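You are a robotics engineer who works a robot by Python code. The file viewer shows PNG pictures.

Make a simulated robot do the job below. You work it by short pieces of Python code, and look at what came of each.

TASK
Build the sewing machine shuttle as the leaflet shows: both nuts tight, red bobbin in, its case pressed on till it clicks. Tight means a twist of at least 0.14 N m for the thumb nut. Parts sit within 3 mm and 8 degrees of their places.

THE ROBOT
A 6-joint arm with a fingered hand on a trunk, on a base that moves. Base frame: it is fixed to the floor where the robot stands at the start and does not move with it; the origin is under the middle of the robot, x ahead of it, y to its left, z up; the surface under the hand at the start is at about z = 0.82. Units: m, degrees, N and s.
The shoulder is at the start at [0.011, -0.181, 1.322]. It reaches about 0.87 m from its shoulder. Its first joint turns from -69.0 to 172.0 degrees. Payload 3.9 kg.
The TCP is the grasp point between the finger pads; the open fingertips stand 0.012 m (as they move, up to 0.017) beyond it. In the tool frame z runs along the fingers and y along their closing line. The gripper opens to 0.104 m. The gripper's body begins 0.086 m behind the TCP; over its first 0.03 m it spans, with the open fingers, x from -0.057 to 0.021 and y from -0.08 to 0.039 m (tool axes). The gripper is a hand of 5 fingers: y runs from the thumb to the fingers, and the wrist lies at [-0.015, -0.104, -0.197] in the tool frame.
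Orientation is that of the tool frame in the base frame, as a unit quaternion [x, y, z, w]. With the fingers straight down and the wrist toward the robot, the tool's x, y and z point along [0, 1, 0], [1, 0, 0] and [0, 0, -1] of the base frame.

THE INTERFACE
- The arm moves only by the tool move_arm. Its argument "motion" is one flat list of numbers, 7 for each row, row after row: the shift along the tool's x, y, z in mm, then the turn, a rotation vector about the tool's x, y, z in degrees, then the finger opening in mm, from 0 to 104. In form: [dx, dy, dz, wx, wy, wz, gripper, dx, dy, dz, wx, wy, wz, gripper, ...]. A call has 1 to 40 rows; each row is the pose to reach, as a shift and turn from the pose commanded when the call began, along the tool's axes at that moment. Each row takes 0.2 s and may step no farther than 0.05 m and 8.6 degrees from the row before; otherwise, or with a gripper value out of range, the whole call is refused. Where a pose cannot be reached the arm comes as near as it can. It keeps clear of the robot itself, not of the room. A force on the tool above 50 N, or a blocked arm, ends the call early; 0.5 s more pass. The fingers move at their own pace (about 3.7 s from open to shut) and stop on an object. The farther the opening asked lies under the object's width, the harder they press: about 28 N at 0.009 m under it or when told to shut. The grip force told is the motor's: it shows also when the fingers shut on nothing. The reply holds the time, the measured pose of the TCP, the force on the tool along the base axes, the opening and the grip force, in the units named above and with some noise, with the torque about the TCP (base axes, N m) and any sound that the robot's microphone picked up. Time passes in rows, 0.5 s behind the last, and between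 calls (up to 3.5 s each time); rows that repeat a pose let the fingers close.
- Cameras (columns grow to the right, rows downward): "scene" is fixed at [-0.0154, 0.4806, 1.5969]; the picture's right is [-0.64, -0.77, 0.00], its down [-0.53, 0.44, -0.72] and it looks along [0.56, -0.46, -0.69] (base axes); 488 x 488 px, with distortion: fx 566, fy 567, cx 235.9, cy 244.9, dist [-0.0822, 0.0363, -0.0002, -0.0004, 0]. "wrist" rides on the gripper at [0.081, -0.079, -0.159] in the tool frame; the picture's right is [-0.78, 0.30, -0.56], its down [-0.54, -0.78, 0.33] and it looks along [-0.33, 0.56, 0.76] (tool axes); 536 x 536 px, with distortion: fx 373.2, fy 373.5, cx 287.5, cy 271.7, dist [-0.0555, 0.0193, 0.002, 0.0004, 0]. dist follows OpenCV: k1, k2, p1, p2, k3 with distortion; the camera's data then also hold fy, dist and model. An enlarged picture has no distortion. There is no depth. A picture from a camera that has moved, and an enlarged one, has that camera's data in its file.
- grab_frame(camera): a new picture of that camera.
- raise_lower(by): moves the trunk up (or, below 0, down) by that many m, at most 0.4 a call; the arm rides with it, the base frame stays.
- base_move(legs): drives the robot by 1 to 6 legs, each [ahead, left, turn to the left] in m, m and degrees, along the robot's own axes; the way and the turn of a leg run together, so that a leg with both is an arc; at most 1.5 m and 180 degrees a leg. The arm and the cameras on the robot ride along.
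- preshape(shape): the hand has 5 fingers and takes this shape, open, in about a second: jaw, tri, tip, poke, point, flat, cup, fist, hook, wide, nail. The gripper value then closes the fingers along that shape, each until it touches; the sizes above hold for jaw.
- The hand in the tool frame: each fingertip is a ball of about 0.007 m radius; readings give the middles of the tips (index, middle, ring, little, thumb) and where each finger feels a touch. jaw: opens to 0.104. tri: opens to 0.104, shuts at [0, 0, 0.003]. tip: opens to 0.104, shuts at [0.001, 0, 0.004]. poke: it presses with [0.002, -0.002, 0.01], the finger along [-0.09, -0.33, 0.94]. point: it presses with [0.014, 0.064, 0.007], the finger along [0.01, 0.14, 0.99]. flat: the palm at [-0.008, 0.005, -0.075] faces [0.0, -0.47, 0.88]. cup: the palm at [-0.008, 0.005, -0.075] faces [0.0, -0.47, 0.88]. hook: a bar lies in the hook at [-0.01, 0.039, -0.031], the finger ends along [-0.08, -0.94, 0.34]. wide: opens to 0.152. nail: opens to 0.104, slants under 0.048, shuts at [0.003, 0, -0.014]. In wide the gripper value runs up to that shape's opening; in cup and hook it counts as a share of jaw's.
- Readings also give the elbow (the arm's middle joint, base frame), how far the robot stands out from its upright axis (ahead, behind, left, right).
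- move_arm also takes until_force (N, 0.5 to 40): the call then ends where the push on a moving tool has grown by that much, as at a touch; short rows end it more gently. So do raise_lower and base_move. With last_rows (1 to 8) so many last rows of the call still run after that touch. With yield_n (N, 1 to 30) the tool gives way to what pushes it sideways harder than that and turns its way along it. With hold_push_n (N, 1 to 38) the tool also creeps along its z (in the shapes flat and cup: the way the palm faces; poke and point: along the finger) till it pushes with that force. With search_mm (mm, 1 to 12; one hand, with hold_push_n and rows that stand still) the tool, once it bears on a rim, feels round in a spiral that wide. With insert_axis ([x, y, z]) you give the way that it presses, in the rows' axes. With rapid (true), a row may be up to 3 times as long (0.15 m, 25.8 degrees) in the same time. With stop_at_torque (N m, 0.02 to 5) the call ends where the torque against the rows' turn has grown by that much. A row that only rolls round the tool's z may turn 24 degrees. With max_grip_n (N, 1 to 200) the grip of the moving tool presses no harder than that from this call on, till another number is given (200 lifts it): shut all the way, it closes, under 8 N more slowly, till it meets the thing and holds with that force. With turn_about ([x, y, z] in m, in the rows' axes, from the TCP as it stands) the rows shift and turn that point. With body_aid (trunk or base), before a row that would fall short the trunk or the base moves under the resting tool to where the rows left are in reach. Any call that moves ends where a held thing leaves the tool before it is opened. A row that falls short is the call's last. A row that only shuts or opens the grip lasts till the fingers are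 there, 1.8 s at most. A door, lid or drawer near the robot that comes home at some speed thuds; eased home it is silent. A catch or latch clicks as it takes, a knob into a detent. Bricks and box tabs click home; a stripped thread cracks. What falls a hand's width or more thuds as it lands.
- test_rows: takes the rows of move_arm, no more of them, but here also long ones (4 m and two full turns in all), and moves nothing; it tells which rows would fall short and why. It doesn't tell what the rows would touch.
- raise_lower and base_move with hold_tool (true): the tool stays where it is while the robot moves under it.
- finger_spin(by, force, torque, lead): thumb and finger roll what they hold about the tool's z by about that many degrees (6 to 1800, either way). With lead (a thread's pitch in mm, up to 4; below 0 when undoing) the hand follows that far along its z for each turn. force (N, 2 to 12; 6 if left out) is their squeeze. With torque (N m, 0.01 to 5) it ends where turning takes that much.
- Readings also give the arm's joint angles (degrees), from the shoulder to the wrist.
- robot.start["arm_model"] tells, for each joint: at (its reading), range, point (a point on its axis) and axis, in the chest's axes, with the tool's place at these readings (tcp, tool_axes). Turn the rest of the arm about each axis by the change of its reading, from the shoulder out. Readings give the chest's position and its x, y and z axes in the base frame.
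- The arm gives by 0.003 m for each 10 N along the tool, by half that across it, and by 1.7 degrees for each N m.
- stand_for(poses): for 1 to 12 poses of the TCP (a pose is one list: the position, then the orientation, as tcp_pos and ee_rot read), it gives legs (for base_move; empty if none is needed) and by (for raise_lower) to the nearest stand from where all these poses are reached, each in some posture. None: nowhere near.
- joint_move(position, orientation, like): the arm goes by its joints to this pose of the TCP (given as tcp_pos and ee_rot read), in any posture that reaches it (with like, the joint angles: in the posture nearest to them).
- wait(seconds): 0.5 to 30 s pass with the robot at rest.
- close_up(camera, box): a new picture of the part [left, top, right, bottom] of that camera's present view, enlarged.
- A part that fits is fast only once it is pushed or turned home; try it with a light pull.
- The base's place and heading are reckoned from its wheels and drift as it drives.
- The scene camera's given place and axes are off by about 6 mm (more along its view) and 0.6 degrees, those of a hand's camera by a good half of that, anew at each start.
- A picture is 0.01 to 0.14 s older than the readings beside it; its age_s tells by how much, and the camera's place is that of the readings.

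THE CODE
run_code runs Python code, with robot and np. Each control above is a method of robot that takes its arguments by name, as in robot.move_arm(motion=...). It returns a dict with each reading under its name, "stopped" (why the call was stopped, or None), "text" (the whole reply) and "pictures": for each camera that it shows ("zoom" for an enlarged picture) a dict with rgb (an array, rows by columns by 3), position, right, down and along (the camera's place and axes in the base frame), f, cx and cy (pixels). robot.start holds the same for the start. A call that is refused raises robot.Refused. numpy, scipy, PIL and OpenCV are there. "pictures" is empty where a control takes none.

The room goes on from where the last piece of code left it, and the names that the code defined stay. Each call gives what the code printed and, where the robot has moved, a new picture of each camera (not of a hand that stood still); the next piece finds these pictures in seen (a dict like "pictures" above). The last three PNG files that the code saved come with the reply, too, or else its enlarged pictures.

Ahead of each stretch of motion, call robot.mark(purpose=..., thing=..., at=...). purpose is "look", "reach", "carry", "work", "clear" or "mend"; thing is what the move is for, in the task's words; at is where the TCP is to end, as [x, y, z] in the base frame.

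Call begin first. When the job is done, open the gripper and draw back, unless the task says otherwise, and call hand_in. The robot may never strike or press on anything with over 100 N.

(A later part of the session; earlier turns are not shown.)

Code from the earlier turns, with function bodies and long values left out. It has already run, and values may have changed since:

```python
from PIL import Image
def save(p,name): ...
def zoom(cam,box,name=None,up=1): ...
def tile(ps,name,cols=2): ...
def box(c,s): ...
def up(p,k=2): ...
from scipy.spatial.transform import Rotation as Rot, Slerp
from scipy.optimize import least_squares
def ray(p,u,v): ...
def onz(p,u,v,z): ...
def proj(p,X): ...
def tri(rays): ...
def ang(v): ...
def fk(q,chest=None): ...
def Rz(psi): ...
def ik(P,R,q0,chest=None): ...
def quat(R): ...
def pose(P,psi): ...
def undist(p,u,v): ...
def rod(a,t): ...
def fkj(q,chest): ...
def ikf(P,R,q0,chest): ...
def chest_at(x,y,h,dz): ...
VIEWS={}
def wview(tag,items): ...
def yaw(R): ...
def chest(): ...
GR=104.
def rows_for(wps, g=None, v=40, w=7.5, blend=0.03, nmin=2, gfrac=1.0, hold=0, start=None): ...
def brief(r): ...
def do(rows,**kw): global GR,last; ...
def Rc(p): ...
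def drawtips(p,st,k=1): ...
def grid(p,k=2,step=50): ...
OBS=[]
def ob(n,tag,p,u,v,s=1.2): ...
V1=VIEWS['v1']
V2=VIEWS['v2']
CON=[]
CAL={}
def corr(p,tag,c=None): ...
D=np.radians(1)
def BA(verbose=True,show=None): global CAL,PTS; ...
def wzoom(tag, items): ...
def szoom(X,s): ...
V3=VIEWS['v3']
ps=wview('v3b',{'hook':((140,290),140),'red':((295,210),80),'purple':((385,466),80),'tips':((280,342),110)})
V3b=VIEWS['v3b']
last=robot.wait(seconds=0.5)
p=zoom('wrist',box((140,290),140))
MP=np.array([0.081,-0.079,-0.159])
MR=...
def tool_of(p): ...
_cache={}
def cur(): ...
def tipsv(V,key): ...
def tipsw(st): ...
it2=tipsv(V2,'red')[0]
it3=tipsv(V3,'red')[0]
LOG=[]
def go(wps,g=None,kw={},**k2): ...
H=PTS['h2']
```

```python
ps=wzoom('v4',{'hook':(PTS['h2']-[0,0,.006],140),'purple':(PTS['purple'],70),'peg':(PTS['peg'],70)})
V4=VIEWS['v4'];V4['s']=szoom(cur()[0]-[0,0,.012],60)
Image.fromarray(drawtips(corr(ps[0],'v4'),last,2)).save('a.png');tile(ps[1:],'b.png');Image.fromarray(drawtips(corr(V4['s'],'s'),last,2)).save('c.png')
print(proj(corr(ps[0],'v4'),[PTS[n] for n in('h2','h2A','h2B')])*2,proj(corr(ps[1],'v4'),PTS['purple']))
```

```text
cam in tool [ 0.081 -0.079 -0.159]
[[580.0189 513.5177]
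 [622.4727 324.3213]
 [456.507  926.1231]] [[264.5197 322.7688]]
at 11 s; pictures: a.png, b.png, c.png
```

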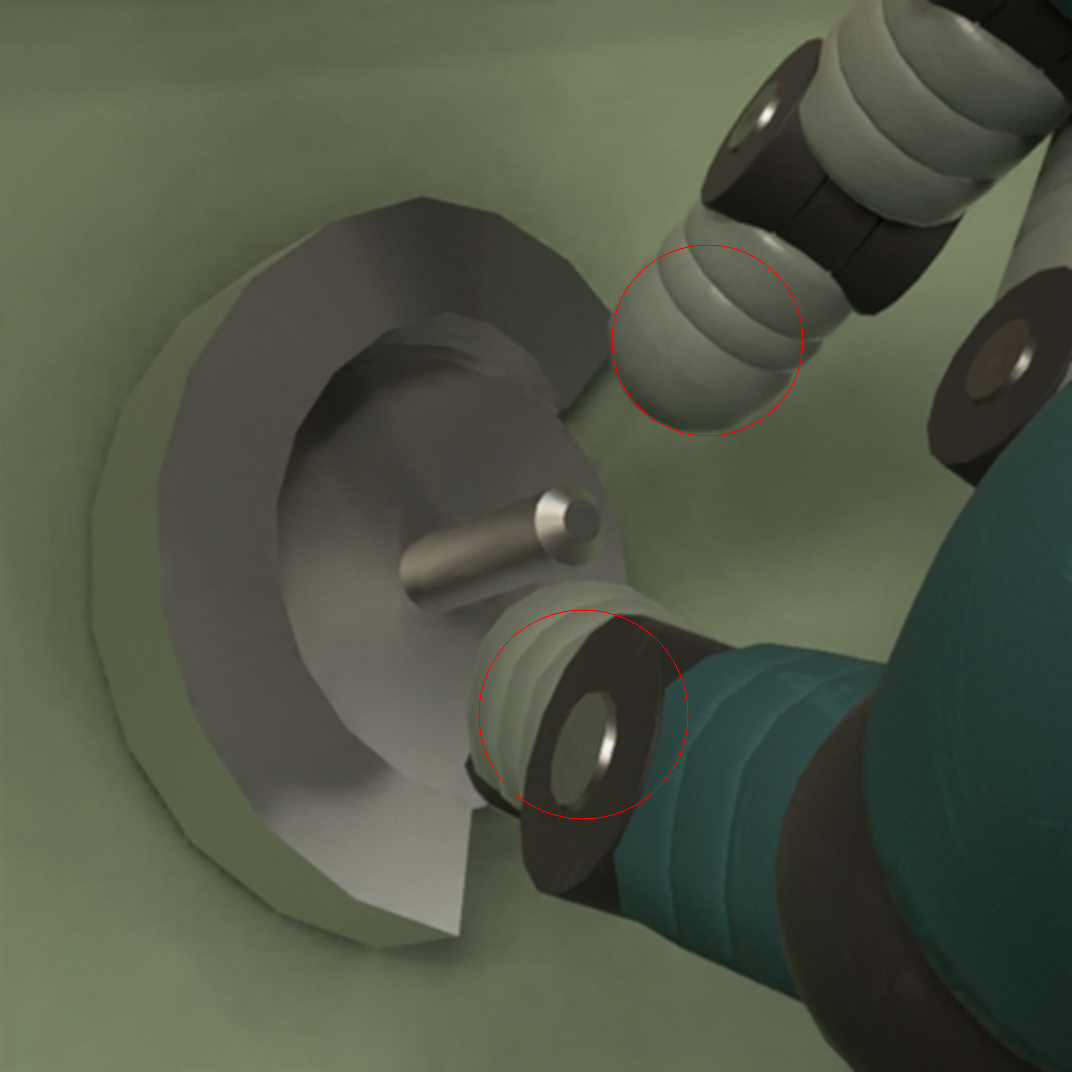

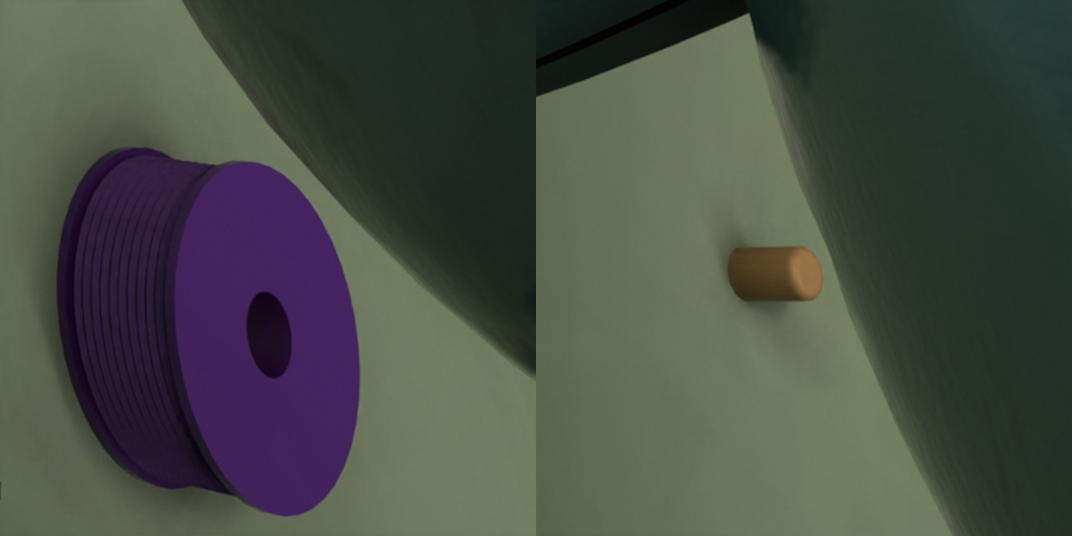

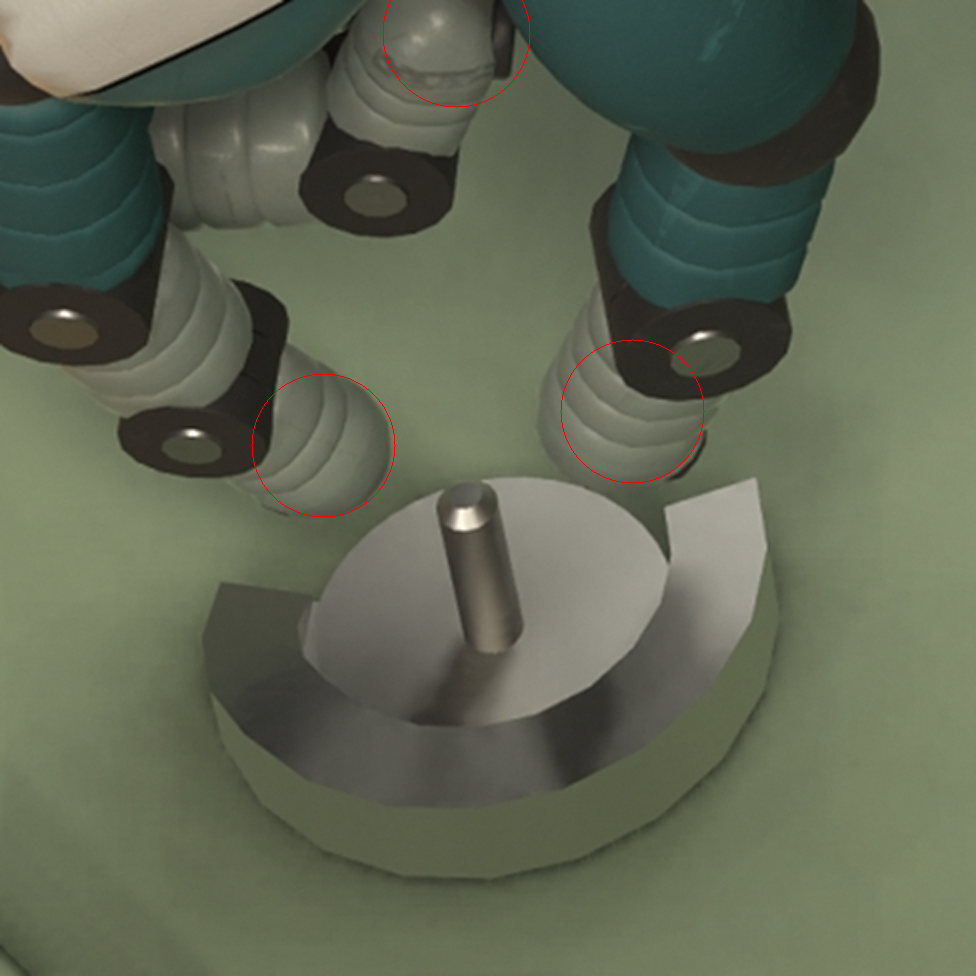

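```python
import inspect
ob('h2','v4',V4['hook'],581.5/2,522/2);ob('h2B','v4',V4['hook'],458.5/2,936/2);ob('purple','v4',V4['purple'],269,335);ob('peg','v4',V4['peg'],809-536,273,2)
ob('tpin4','v4',V4['hook'],584/2,750/2);ob('tpin4','s',V4['s'],705/2,353/2)
ob('ipin4','v4',V4['hook'],753/2,118/2);ob('ipin4','s',V4['s'],192/2,446/2)
ob('mpin4','v4',V4['hook'],1000/2,359/2);ob('mpin4','s',V4['s'],375/2,195/2)
VS=np.r_[[.0006]*3,[.12*D]*3]
def BA(verbose=True,show=None):
    global CAL,PTS
    from scipy.sparse import lil_matrix
    names=sorted(set(o[0] for o in OBS));names=[n for n in names if len(set(o[1] for o in OBS if o[0]==n))>1]
    obs=[o for o in OBS if o[0] in names]
    tags=sorted(set(o[1] for o in obs)-{'s'})
    sig={'s':np.r_[[.01]*3,[.8*D]*3,.002],'w':np.r_[[.003]*3,[.35*D]*3,.002]}
    for t in tags: sig[t]=VS
    sig['v0']=np.r_[.006,.006,.0007,.12*D,.12*D,.5*D]
    keys=list(sig);off=np.cumsum([0]+[len(sig[k]) for k in keys])
    X0=np.array([tri([ray(corr(o[2],o[1]),o[3],o[4]) for o in obs if o[0]==n])[0] for n in names])
    cams={};ci=[]
    for o in obs:
        key=(o[1],tuple(o[2]['position']));cams.setdefault(key,o);ci.append(list(cams).index(key))
    ni=[names.index(o[0]) for o in obs];F=np.array([o[2]['f'] for o in obs]);UV=np.array([[o[3]-o[2]['cx'],o[4]-o[2]['cy']] for o in obs]);SG=np.array([o[5] for o in obs]);iss=np.array([o[1]=='s' for o in obs])
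    def unpack(x):
        c={k:(x[off[i]:off[i+1]]*sig[k]) for i,k in enumerate(keys)}
        return c,X0+x[off[-1]:].reshape(-1,3)*1e-3
    def f(x):
        c,XX=unpack(x);qs=[corr(o[2],o[1],c) for o in cams.values()]
        Pp=np.array([q['position'] for q in qs])[ci];Rr=np.array([[q['right'],q['down'],q['along']] for q in qs])[ci]
        d=np.einsum('nij,nj->ni',Rr,XX[ni]-Pp);ff=F*(1+np.where(iss,c['s'][6],c['w'][6]))
        r=[x[:off[-1]],((d[:,:2]/d[:,2:]*ff[:,None]-UV)/SG[:,None]).ravel()]
        X=dict(zip(names,XX));X['_c']=c
        for g in CON: r.append(np.ravel(g(X)))
        return np.concatenate(r)
    x0=np.zeros(off[-1]+3*len(names))
    for i,k in enumerate(keys):
        if k in CAL: x0[off[i]:off[i+1]]=CAL[k]/sig[k]
    s=least_squares(f,x0,method='trf',loss='soft_l1',f_scale=2,max_nfev=25,ftol=1e-5)
    CAL,XX=unpack(s.x);PTS=dict(zip(names,XX));sd=np.sqrt(np.diag(np.linalg.pinv(s.jac.T@s.jac)))
    if verbose:
        print('cost',round(s.cost,1),'n',len(s.fun)-len(s.x))
        for i,k in enumerate(keys):
            print(k,(CAL[k][:3]*1000).round(2),(CAL[k][3:6]/D).round(3),CAL[k][6:],*(['sd',(sd[off[i]:off[i+1]]*sig[k])[:3]*1000,(sd[off[i]:off[i+1]]*sig[k])[3:6]/D] if k in ('s','w') else []))
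        for i,n in enumerate(names):
            if show is None or n in show: print(n,PTS[n],sd[off[-1]+3*i:off[-1]+3*i+3].round(1))
        rs=s.fun[off[-1]:off[-1]+2*len(obs)].reshape(-1,2)
        print('big',[(o[0],o[1],r_.round(1)) for o,r_ in zip(obs,rs) if np.abs(r_).max()>1.8])
def toolv(tag,c=None):
    c=CAL if c is None else c
    V=VIEWS[tag]
    if '_tool' not in V:
        p=[x for k,x in V.items() if k!='state' and x['position'][2]<1.5][0];V['_tool']=tool_of(p)
    P,R=V['_tool']
    if tag in c:
        C=P+R@MP+c[tag][:3];R=Rot.from_rotvec(c[tag][3:]).as_matrix()@R;P=C-R@MP
    return P,R
def intool(X,tag,c=None):
    P,R=toolv(tag,c);return (np.array(X)-P)@R
CON[2]=lambda X:np.r_[intool(X['itip2'],'v2',X['_c'])-V2['state']['fingertips'][0],intool(X['itip3'],'v3',X['_c'])-V3['state']['fingertips'][0]]/1e-3
CON.append(lambda X:[(intool(X[n+'3'],'v3',X['_c'])-intool(X[n+'4'],'v4',X['_c']))/1.5e-4 for n in('tpin','ipin','mpin')])
BA(show=['h2','h2A','h2B','red']);print(intool(PTS['h2'],'v4'),intool(PTS['itip2'],'v2'),intool(PTS['itip3'],'v3'),toolv('v4')[0],cur()[0])
```

```text
cost 20.5 n 81
s [-0.65  3.63 15.42] [ 0.465  0.095 -0.146] [0.0007] sd [3.3299 3.1626 3.932 ] [0.182  0.2082 0.2359]
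w [-1.06  0.83 -2.77] [ 0.049 -0.155  0.171] [-0.0003] sd [1.0083 0.9695 1.3693] [0.17   0.2199 0.2001]
v0 [0.86 0.03 0.02] [-0.002 -0.001  0.05 ] []
v1 [-0.11  0.2   0.19] [ 0.001 -0.027 -0.078] []
v2 [-0.35 -0.07 -0.49] [-0.01  -0.048  0.045] []
v3 [ 0.09 -0.03 -0.02] [-0.047 -0.008 -0.046] []
v3b [ 0.06 -0.16  0.02] [-0.031  0.004 -0.011] []
v4 [0.27 0.08 0.3 ] [0.092 0.113 0.082] []
h2 [0.5038 0.2702 0.8507] [1.  0.8 1.1]
h2A [0.5247 0.2887 0.8299] [1.  0.8 1.2]
h2B [0.4958 0.2433 0.8385] [1.  0.9 1.1]
red [0.6206 0.3248 0.8388] [1.  0.8 1.2]
big [('hookBi', 's', array([ 1.9, -0.3])), ('hookBi', 'v2', array([ 0.5, -2.5]))]
[-0.0002  0.0015  0.014 ] [0.0005 0.0181 0.0034] [0.0002 0.0141 0.0042] [0.5028 0.269  0.8647] [0.5029 0.2685 0.8646]
at 11 s; pictures: none, as the robot has not moved
```

```python
def rel(d,g=None,n=3,rot=(0,0,0),hold=0,**kw):
    g=GR if g is None else g
    rows=[list(np.array(d,float)*(k+1)/n)+list(np.array(rot,float)*(k+1)/n)+[g] for k in range(n)]
    r=do(rows+[rows[-1]]*hold,**kw);P,R=cur();print('   cam-tcp',P,'yaw %.2f'%yaw(R),'z',R[:,2]);return r
P0,R0=cur()
rel([-0.5,2.0,16],n=4,until_force=4)
P1,R1=cur();d=(P1-P0)@R0*1000;print(d)
if last['stopped'] is None and abs(d[0]+.4)<1.0 and abs(d[1]-2)<1.5 and d[2]>14.8:
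    rel([0,0,0],g=0,n=1,hold=2,max_grip_n=15)
```

```text
t 12.0 stop: None tcp [0.5056, 0.2693, 0.8514] yaw 57.4 z [-0.001 -0.004 -1.   ] F [-0.3, 0.3, -0.5] T [0.03, 0.02, 0.01] grip 0.0154 0.0
   fingertips: [[-0.0002, 0.0144, 0.004], [-0.0086, -0.0047, -0.0465], [-0.0246, -0.007, -0.0554], [-0.0369, -0.0089, -0.0619], [-0.0001, -0.0153, 0.0032]] | joint angles: [14.1, 2.2, 0.0, 92.8, 18.5, -73.6, -27.0] | joints allow a turn about the tool's z of: [40.0, -100.0] | chest position: [-0.0551, 0.1641, 1.3213]
   cam-tcp [0.5072 0.2705 0.8492] yaw 57.49 z [-0.0009 -0.0039 -1.    ]
[-2.5186  4.0299 15.3349]
at 12 s; pictures: scene, wrist
```

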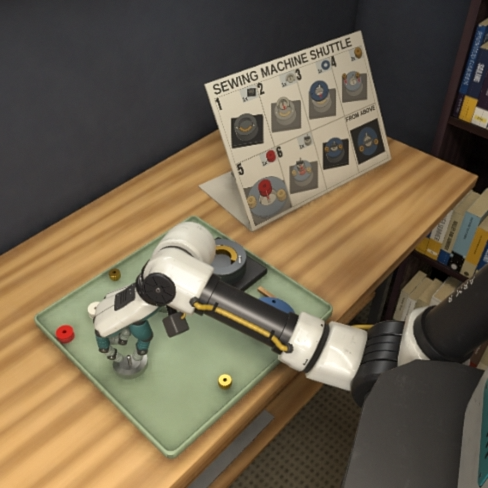

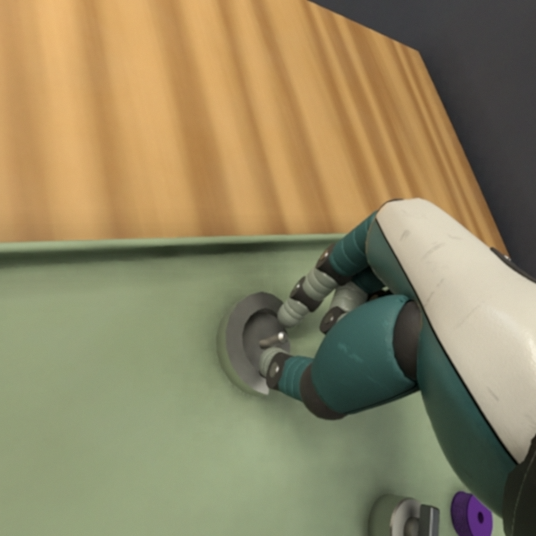

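```python
ps=wzoom('v5',{'hook':(PTS['h2']-[0,0,.006],140),'purple':(PTS['purple'],70)})
V5=VIEWS['v5'];V5['s']=szoom(cur()[0]-[0,0,.006],60)
Image.fromarray(drawtips(corr(ps[0],'v5'),last,2)).save('a.png');tile(ps[1:],'b.png');Image.fromarray(drawtips(corr(V5['s'],'s'),last,2)).save('c.png')
print(proj(corr(ps[0],'v5'),[PTS[n] for n in('h2','h2A','h2B')])*2,proj(corr(ps[1],'v5'),PTS['purple']))
print(ps[0]['position'],cur()[0]+cur()[1]@MP)
```

```text
cam in tool [ 0.081 -0.079 -0.159]
[[587.2284 512.9801]
 [622.8499 313.9446]
 [454.9156 958.7537]] [[267.7608 397.8033]]
[0.3966 0.248  1.0084] [0.3966 0.248  1.0084]
at 12 s; pictures: a.png, b.png, c.png
```

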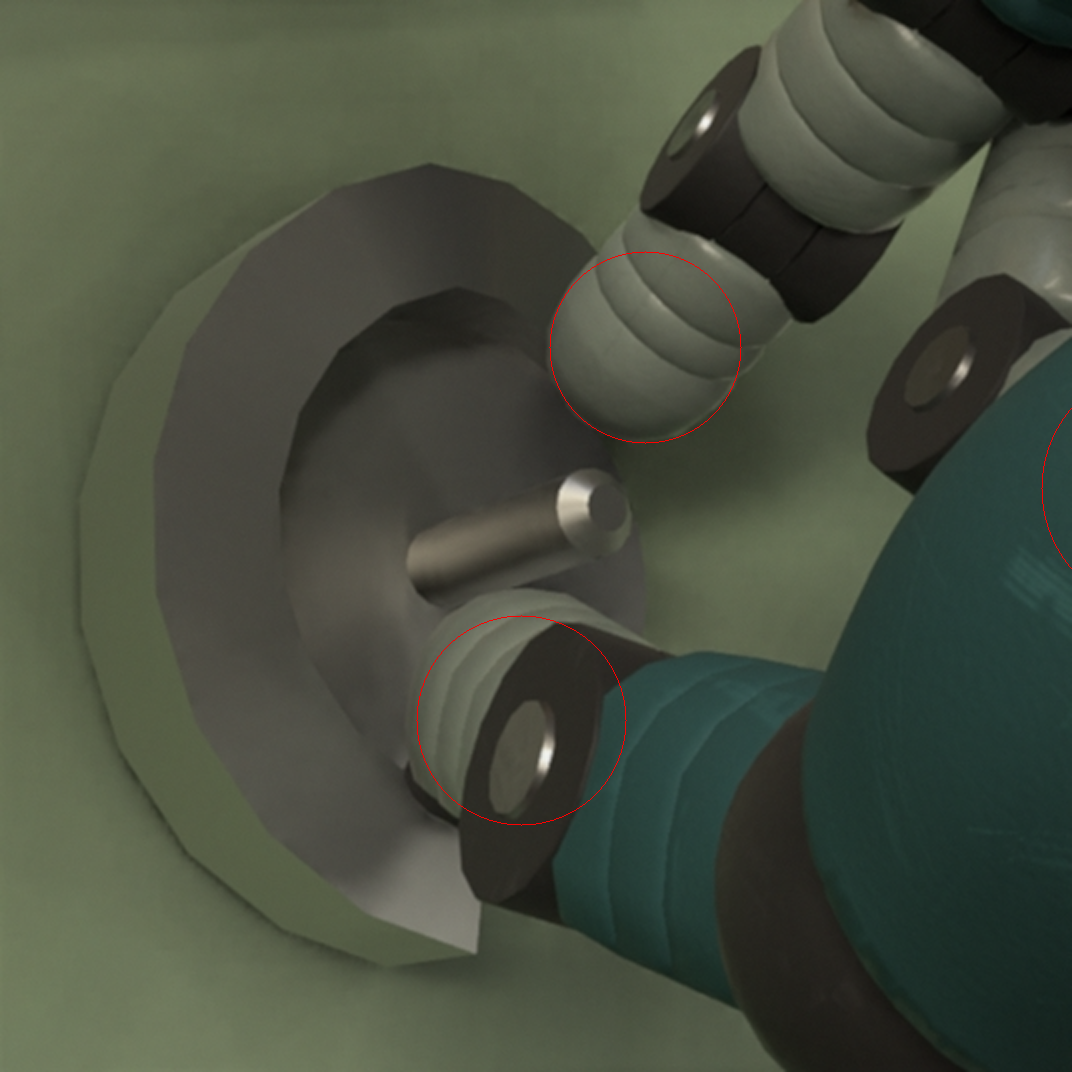

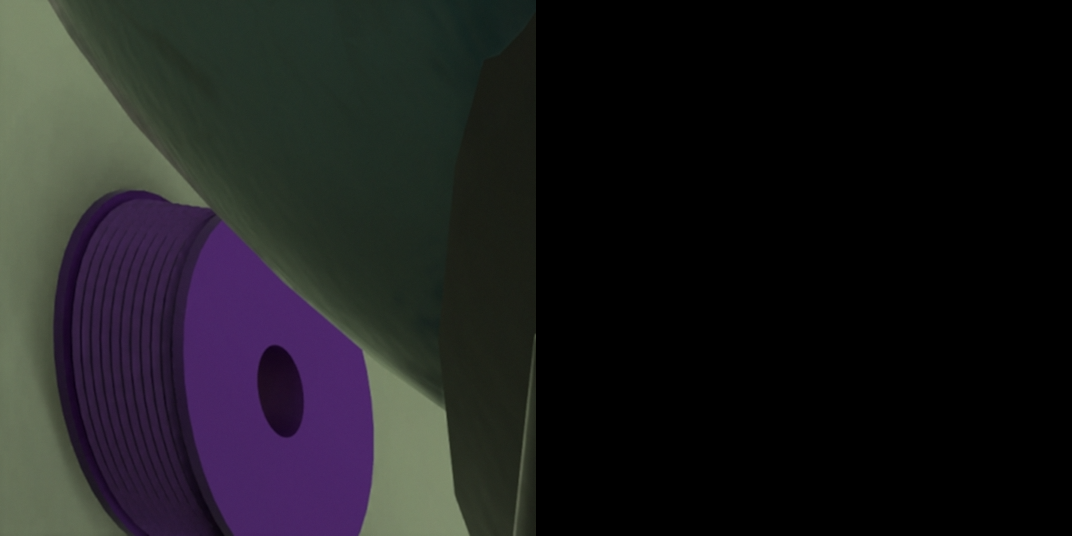

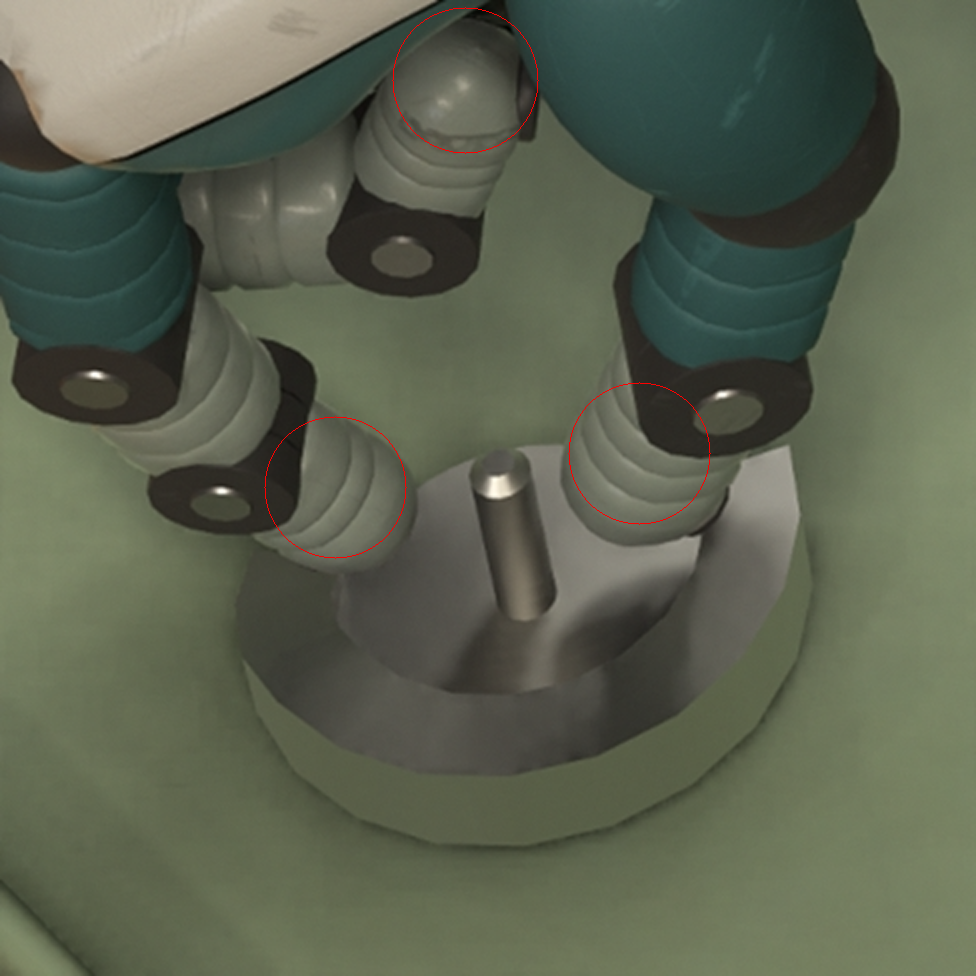

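```python
ob('h2','v5',V5['hook'],607/2,506/2);ob('h2B','v5',V5['hook'],476.5/2,953.5/2);ob('purple','v5',V5['purple'],280.5,391)
ob('tpin5','v5',V5['hook'],522/2,757/2);ob('tpin5','s',V5['s'],728/2,412/2)
ob('ipin5','v5',V5['hook'],693/2,125/2);ob('ipin5','s',V5['s'],220/2,503/2)
ob('mpin5','v5',V5['hook'],939/2,367/2);ob('mpin5','s',V5['s'],402/2,257/2)
CON.append(lambda X:[(intool(X[n+'5'],'v5',X['_c'])-intool(X[n+'4'],'v4',X['_c']))/1.5e-4 for n in('tpin','ipin','mpin')])
VS=np.r_[[.001]*3,[.12*D]*3]
BA(show=['h2','h2A','h2B','red']);print(intool(PTS['h2'],'v4'),intool(PTS['h2'],'v5'),intool(PTS['itip2'],'v2'),intool(PTS['itip3'],'v3'))
for t in ['v1','v2','v3','v3b','v4','v5']: print(t,'fit',toolv(t)[0],'cam',VIEWS[t]['_tool'][0],'read',VIEWS[t]['state']['tcp_pos'],'z',toolv(t)[1][:,2],yaw(toolv(t)[1]))
```

```text
cost 21.2 n 99
s [-0.91  4.07 16.6 ] [ 0.487  0.085 -0.103] [0.0007] sd [3.5478 3.2673 4.5017] [0.1896 0.2221 0.2432]
w [-1.24  0.75 -2.47] [ 0.036 -0.098  0.188] [-0.] sd [1.0306 0.9818 1.4443] [0.18   0.2292 0.2108]
v0 [1.07 0.25 0.02] [-0.001 -0.002  0.048] []
v1 [-0.07  0.24  0.25] [ 0.008 -0.026 -0.074] []
v2 [-0.37 -0.02 -0.55] [-0.012 -0.086  0.043] []
v3 [ 0.32 -0.07  0.13] [-0.036 -0.007 -0.036] []
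v3b [ 0.26 -0.14  0.17] [-0.025  0.001 -0.009] []
v4 [0.63 0.04 0.61] [0.098 0.146 0.097] []
v5 [-0.9  -0.02 -0.55] [-0.021 -0.002 -0.028] []
h2 [0.5042 0.2703 0.8508] [1.  0.9 1.2]
h2A [0.5251 0.2887 0.83  ] [1.1 0.9 1.2]
h2B [0.4962 0.2435 0.8386] [1.  0.9 1.2]
red [0.6209 0.3248 0.839 ] [1.1 0.9 1.2]
big [('hookBi', 's', array([ 1.8, -0.3])), ('hookBi', 'v2', array([ 0.5, -2.6]))]
[-0.0002  0.0017  0.0141] [ 0.0018 -0.0012 -0.0022] [0.0005 0.0182 0.0033] [0.0002 0.0142 0.0042]
v1 fit [0.5444 0.38   1.0933] cam [0.5445 0.3799 1.093 ] read [0.5454, 0.3786, 1.0943] z [-0.002   0.0004 -1.    ] 30.400436188536645
v2 fit [0.569  0.2392 0.9503] cam [0.5692 0.2392 0.9507] read [0.5689, 0.2381, 0.9521] z [ 0.0026  0.0027 -1.    ] 54.93828558359975
v3 fit [0.5656 0.228  0.8681] cam [0.5653 0.2282 0.868 ] read [0.5658, 0.2269, 0.8704] z [ 0.0002  0.0021 -1.    ] 54.93416325616995
v3b fit [0.5657 0.228  0.8683] cam [0.5654 0.2283 0.8682] read [0.5659, 0.227, 0.8709] z [ 0.0001  0.0025 -1.    ] 54.9616291990157
v4 fit [0.5031 0.269  0.8649] cam [0.5029 0.2685 0.8646] read [0.5038, 0.2673, 0.8655] z [-0.0019 -0.0034 -1.    ] 57.459461021867234
v5 fit [0.5063 0.2703 0.8487] cam [0.5072 0.2705 0.8492] read [0.5056, 0.2693, 0.8514] z [-0.0009 -0.0042 -1.    ] 57.465692002601045
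at 12 s; pictures: none, as the robot has not moved
```

```python
do([[1.2,-0.5,0,15],[1.2,-0.5,0,15],[1.2,-0.5,0,0],[1.2,-0.5,0,0]],max_grip_n=15)
ps=wzoom('v6',{'hook':(PTS['h2']-[0,0,.006],140)})
V6=VIEWS['v6'];V6['s']=szoom(cur()[0]-[0,0,.006],60)
Image.fromarray(drawtips(corr(ps[0],'v6'),last,2)).save('a.png');Image.fromarray(up(V6['s'])).save('c.png')
```

```text
Traceback (most recent call last):
  File "code27", line 2, in <module>
    do([[1.2,-0.5,0,15],[1.2,-0.5,0,15],[1.2,-0.5,0,0],[1.2,-0.5,0,0]],max_grip_n=15)
    ~~^^^^^^^^^^^^^^^^^^^^^^^^^^^^^^^^^^^^^^^^^^^^^^^^^^^^^^^^^^^^^^^^^^^^^^^^^^^^^^^
  File "code12", line 49, in do
    last=robot.move_arm(motion=[float(round(x,3)) for r_ in rows for x in r_],**kw);GR=rows[-1][6]
Refused: motion must hold 7 numbers for each row
at 12 s; pictures: none, as the robot has not moved
```

```python
def row(x,y,z,g,rz=0): return [x,y,z,0,0,rz,g]
do([row(1.2,-0.5,0,15),row(1.2,-0.5,0,0),row(1.2,-0.5,0,0)],max_grip_n=15)
ps=wzoom('v6',{'hook':(PTS['h2']-[0,0,.006],140)})
V6=VIEWS['v6'];V6['s']=szoom(cur()[0]-[0,0,.006],60)
Image.fromarray(drawtips(corr(ps[0],'v6'),last,2)).save('a.png');Image.fromarray(up(V6['s'])).save('c.png')
```

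```text
t 13.9 stop: None tcp [0.5043, 0.2695, 0.85] yaw 57.4 z [-0.001 -0.004 -1.   ] F [0.2, 0.7, -0.7] T [0.02, -0.01, 0.01] grip 0.0037 6.9
   mean force: [0.1, -0.33, -0.27] | fingertips: [[0.0023, 0.0068, 0.0042], [-0.0092, -0.004, -0.0531], [-0.025, -0.0075, -0.062], [-0.0363, -0.0058, -0.0669], [-0.0003, -0.009, 0.0034]] | touch: [[0.001, 0.002, 0.0041], -, -, -, [0.0012, -0.0042, 0.003]] | joint angles: [13.9, 2.1, 0.0, 93.1, 18.4, -73.7, -26.9] | joints allow a turn about the tool's z of: [40.0, -100.0] | chest position: [-0.0551, 0.1641, 1.3213]
cam in tool [ 0.081 -0.079 -0.159]
at 14 s; pictures: scene, wrist, a.png, c.png
```

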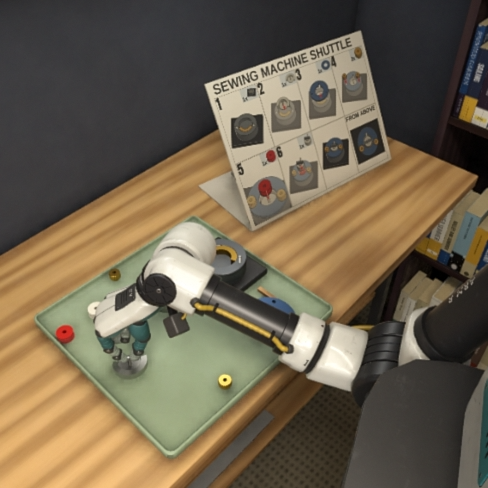

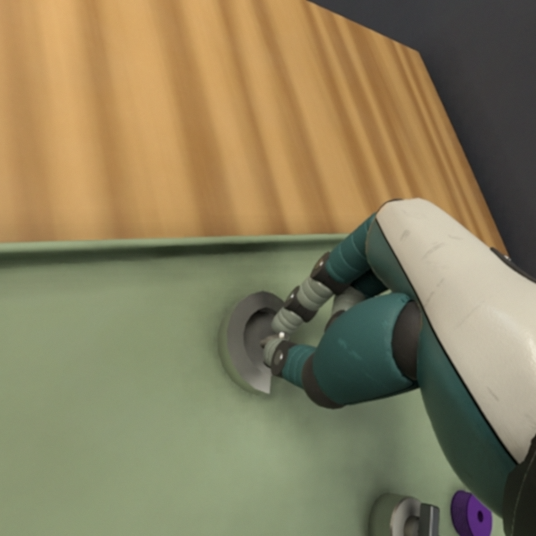

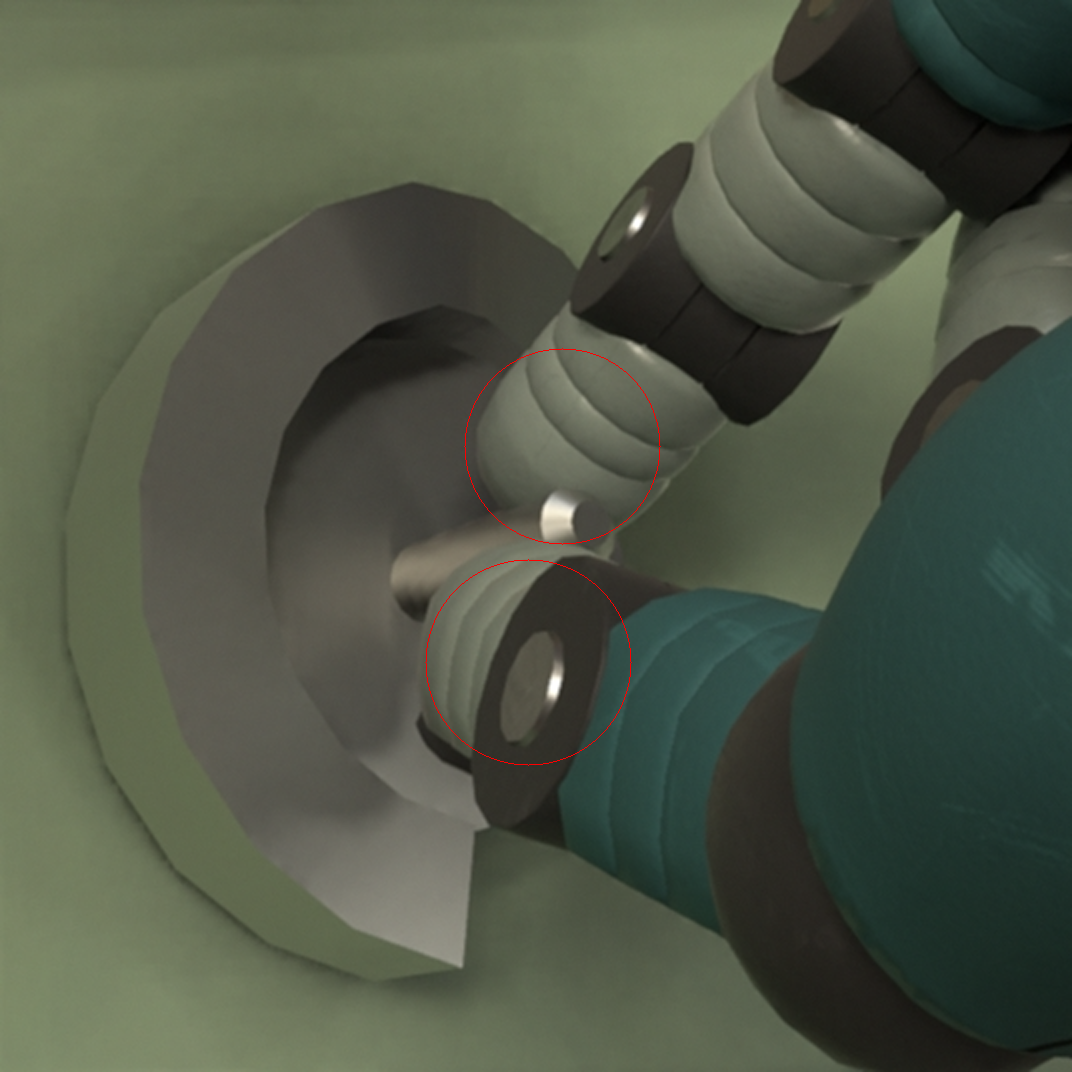

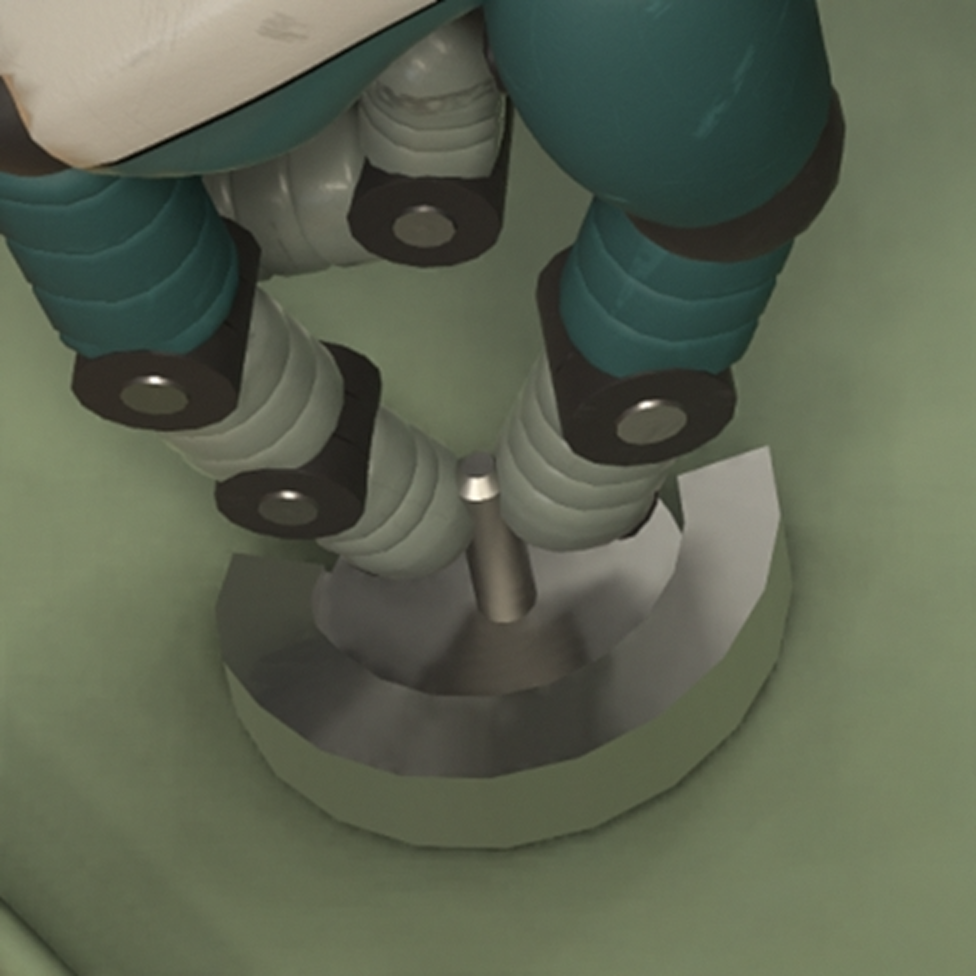

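```python
robot.mark(purpose='carry',thing='shuttle hook',at=[0.576,0.027,0.875])
do([row(0,0,-2,0),row(0,0,-8,0),row(0,0,-16,0),row(0,0,-24,0)],max_grip_n=25)
ps=wzoom('v7',{'hook':(cur()[0]-[0,0,.006],140)})
V7=VIEWS['v7'];V7['s']=szoom(cur()[0]-[0,0,.006],60)
Image.fromarray(up(ps[0])).save('a.png');Image.fromarray(up(V7['s'])).save('c.png')
for p in (V6['hook'],V7['hook']): print(p['f'],p['cx'],p['cy'])
```

```text
t 15.2 stop: None tcp [0.5061, 0.2691, 0.8743] yaw 57.4 z [ 0.001 -0.004 -1.   ] F [-1.4, -0.2, -0.1] T [0.0, -0.05, -0.01] grip 0.0025 25.0
   fingertips: [[0.0021, 0.0058, 0.004], [-0.008, -0.002, -0.0586], [-0.0253, -0.0051, -0.0653], [-0.0368, -0.0056, -0.0699], [0.0004, -0.0081, 0.0021]] | touch: [[0.0025, 0.0037, 0.0044], -, -, -, [0.0012, -0.0023, 0.0035]] | joint angles: [14.7, 2.1, 0.0, 96.3, 18.0, -77.5, -25.7] | joints allow a turn about the tool's z of: [40.0, -110.0] | chest position: [-0.0551, 0.1642, 1.3213]
cam in tool [ 0.081 -0.079 -0.159]
1418.2 300.6 18.4
1418.2 296.8 10.5
at 15 s; pictures: scene, wrist, a.png, c.png
```

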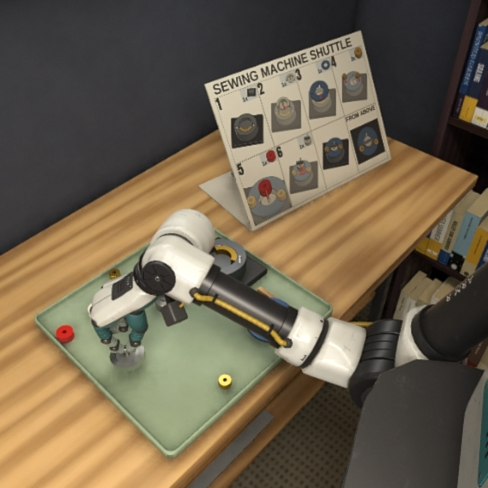

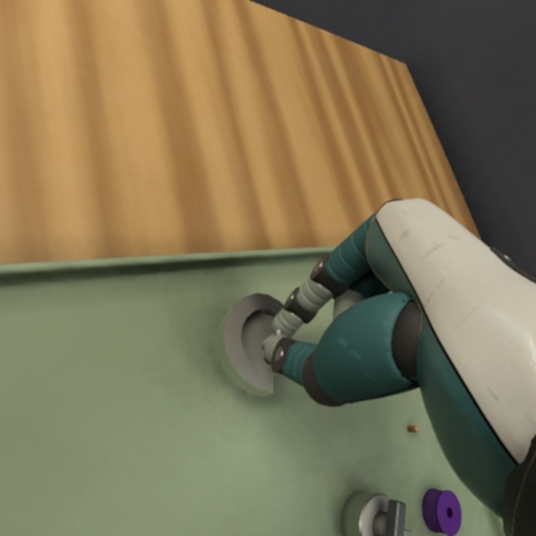

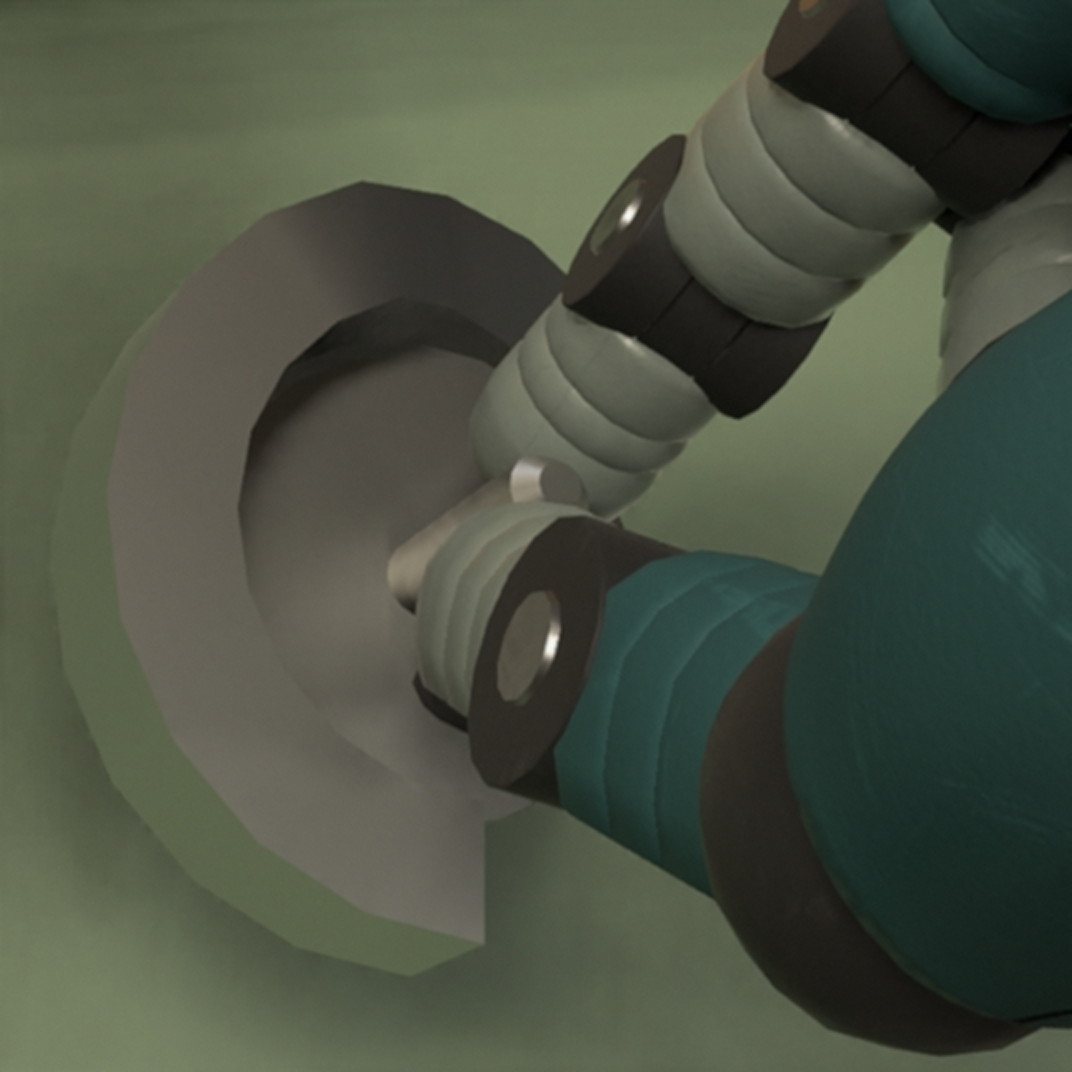

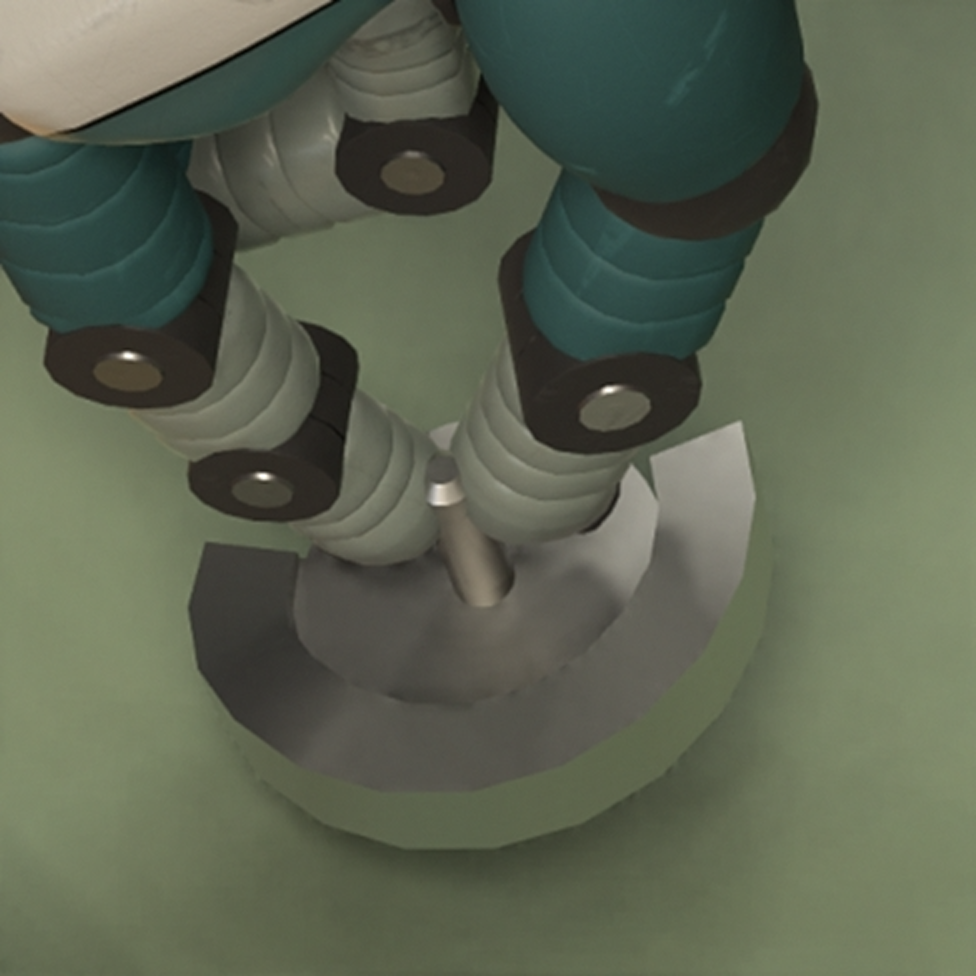

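```python
q=corr(V3b['hook'],'v3b');H=PTS['h2']
vs=[(393,137),(353,96),(301,66),(244,50),(184,59),(126,87),(81,129),(55,183),(50,246),(69,313),(111,370),(169,412),(236.5,433.5)]
for k,uv in enumerate(vs):
    X=onz(q,*uv,PTS['h2B'][2] if k>=3 else np.interp(k,[0,3],[PTS['h2A'][2],PTS['h2B'][2]]));print(k,round(np.linalg.norm((X-H)[:2])*1000,2),round(ang(X-H)%360,1))
o,d=ray(q,217,452);B=PTS['h2B'];t_=((B-o)[:2]@d[:2])/(d[:2]@d[:2]);print('bottom',o+t_*d)
q5=corr(V5['hook'],'v5');o,d=ray(q5,390/2,967/2);t_=((B-o)[:2]@d[:2])/(d[:2]@d[:2]);print('bottom',o+t_*d)
X=onz(q,247.5,380,B[2]);print(np.linalg.norm((X-H)[:2]),np.linalg.norm((PTS['hookBi']-PTS['hook'])[:2]))
def pol(r,a,z): return np.array([r*np.cos(a*D),r*np.sin(a*D),z])*1e-3
HT=13.6
hv=lambda k,r=28.05,z=None: pol(r,-106+212*k/12,(HT if k>=3 else np.interp(k,[0,3],[HT-8.6,HT])) if z is None else z)
HPIN=np.array([0,0,(HT+12.2)*1e-3])
def fitpose(items,P0,R0,prior=None):
    # items: (corrected picture, model point, (u,v), sigma px)
    def f(x):
        R=Rot.from_rotvec(x[3:6]*D).as_matrix()@R0;P=P0+x[:3]*1e-3
        r=[(proj(p,P+R@m+(x[6:9]*1e-3 if p['position'][2]>1.5 else 0))[0]-uv)/s for p,m,uv,s in items]+[x[6:9]/1.0]
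        if prior: r.append(prior(P,R))
        return np.concatenate(r)
    s=least_squares(f,np.zeros(9),loss='soft_l1',f_scale=2)
    print('  fit res',np.abs(s.fun).max().round(1),'rms',np.sqrt((s.fun**2).mean()).round(2),'scene off',s.x[6:9].round(2))
    return P0+s.x[:3]*1e-3,Rot.from_rotvec(s.x[3:6]*D).as_matrix()@R0
def RZ(a): return Rot.from_euler('z',a,degrees=True).as_matrix()
qw=corr(V7['hook'],'v7');qs=corr(V7['s'],'s')
w7=[(hv(12),(484,943)),(hv(11),(365,911)),(hv(10),(257,840)),(hv(9),(172,736)),(hv(8),(122,617)),(hv(7),(108,496)),(hv(4),(268,214)),(hv(12,z=0),(412,976)),(HPIN,(561,483))]
s7=[(hv(12),(740,421)),(hv(12,19),(650,457)),(hv(0),(206,543)),(hv(11),(755,497)),(hv(10),(741,587)),(HPIN,(442,470))]
items=[(qw,m,np.array(uv)/2,1.5) for m,uv in w7]+[(qs,m,np.array(uv)/2,1) for m,uv in s7]
Ph,Rh=fitpose(items,cur()[0]-[0,0,.024],RZ(147))
Pt,Rt=cur()
print(Ph,Rh[:,2],ang(Rh[:,0]),'tilt',np.degrees(np.arccos(Rh[2,2])))
print('in tool',(Ph-Pt)@Rt,(Ph+Rh@HPIN-Pt)@Rt,Rt.T@Rh)
```

```text
0 27.96 41.4
1 28.05 58.7
2 28.01 76.6
3 28.11 94.2
4 28.09 111.2
5 28.0 129.3
6 28.13 146.7
7 28.06 163.6
8 27.95 181.2
9 27.96 199.8
10 27.95 217.9
11 28.06 235.7
12 28.0 253.3
bottom [0.4962 0.2434 0.8268]
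bottom [0.4962 0.2434 0.827 ]
0.020782026589647312 0.01894656084050623
  fit res 3.8 rms 1.26 scene off [ 0.72  1.82 -0.34]
[0.506  0.2682 0.8476] [-0.1245  0.129   0.9838] 149.71508491534325 tilt 10.324735417037964
in tool [-0.0014 -0.      0.0245] [ 0.0031  0.0009 -0.0009] [[ 0.9845 -0.0307  0.1728]
 [-0.0375 -0.9986  0.0366]
 [ 0.1714 -0.0426 -0.9843]]
at 15 s; pictures: none, as the robot has not moved
```

```python
HT=11.7;HPIN=np.array([0,0,(HT+12.2)*1e-3])
w7=[(hv(12),(484,943)),(hv(11),(365,911)),(hv(10),(257,840)),(hv(9),(172,736)),(hv(8),(122,617)),(hv(7),(108,496)),(hv(4),(268,214)),(hv(12,z=0),(412,976)),(HPIN,(561,483))]
s7=[(hv(12),(740,421)),(hv(12,19),(650,457)),(hv(0),(206,543)),(hv(11),(755,497)),(hv(10),(741,587)),(HPIN,(442,470))]
items=[(qw,m,np.array(uv)/2,1.5) for m,uv in w7]+[(qs,m,np.array(uv)/2,1) for m,uv in s7]
Ph,Rh=fitpose(items,Ph,Rh)
G=((Ph-Pt)@Rt,Rt.T@Rh)
def tool_for(G,P,R):
    Rt=R@G[1].T;return np.array(P)-Rt@G[0],Rt
T=tool_for(G,[.576,.027,.897],RZ(97.3));print(T,yaw(T[1]))
Rm=Slerp([0,1],Rot.from_matrix([Rt,T[1]]))(0.25).as_matrix()
go([(Pt+[.012,-.04,.05],Rm),T],v=28,w=5,blend=0.04);
```

```text
fit res 4.3 rms 1.2 scene off [ 0.84  1.9  -0.27]
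(array([0.5755, 0.0242, 0.9196]), array([[-0.0999,  0.9946,  0.0298],
       [ 0.982 ,  0.0937,  0.1642],
       [ 0.1605,  0.0456, -0.986 ]])) 5.382692865539764
rows 13 margin 26.1
t 16.0 stop: stopped in row 2: the held thing left the tool; the commanded pose is now the measured one tcp [0.5088, 0.2551, 0.8935] yaw 52.8 z [-0.003  0.016 -1.   ] F [-0.3, 0.3, -0.4] T [0.0, 0.02, 0.06] grip 0.0027 22.8
   fingertips: [[0.0048, -0.0098, -0.0039], [-0.0082, -0.0014, -0.0596], [-0.0253, -0.0051, -0.0653], [-0.0368, -0.0056, -0.0699], [-0.006, 0.0061, -0.0032]] | joint angles: [13.8, 4.2, 0.0, 100.4, 18.1, -79.0, -19.7] | joints allow a turn about the tool's z of: [40.0, -90.0] | chest position: [-0.0554, 0.1631, 1.3206] | stopped in row 2: the held thing left the tool; the commanded pose is now the measured one
   cam-tcp [0.5093 0.2567 0.8919] err mm [-66.2 232.5 -27.7] yaw 52.80 z [-0.0045  0.0147 -0.9999]
at 16 s; pictures: scene, wrist
```

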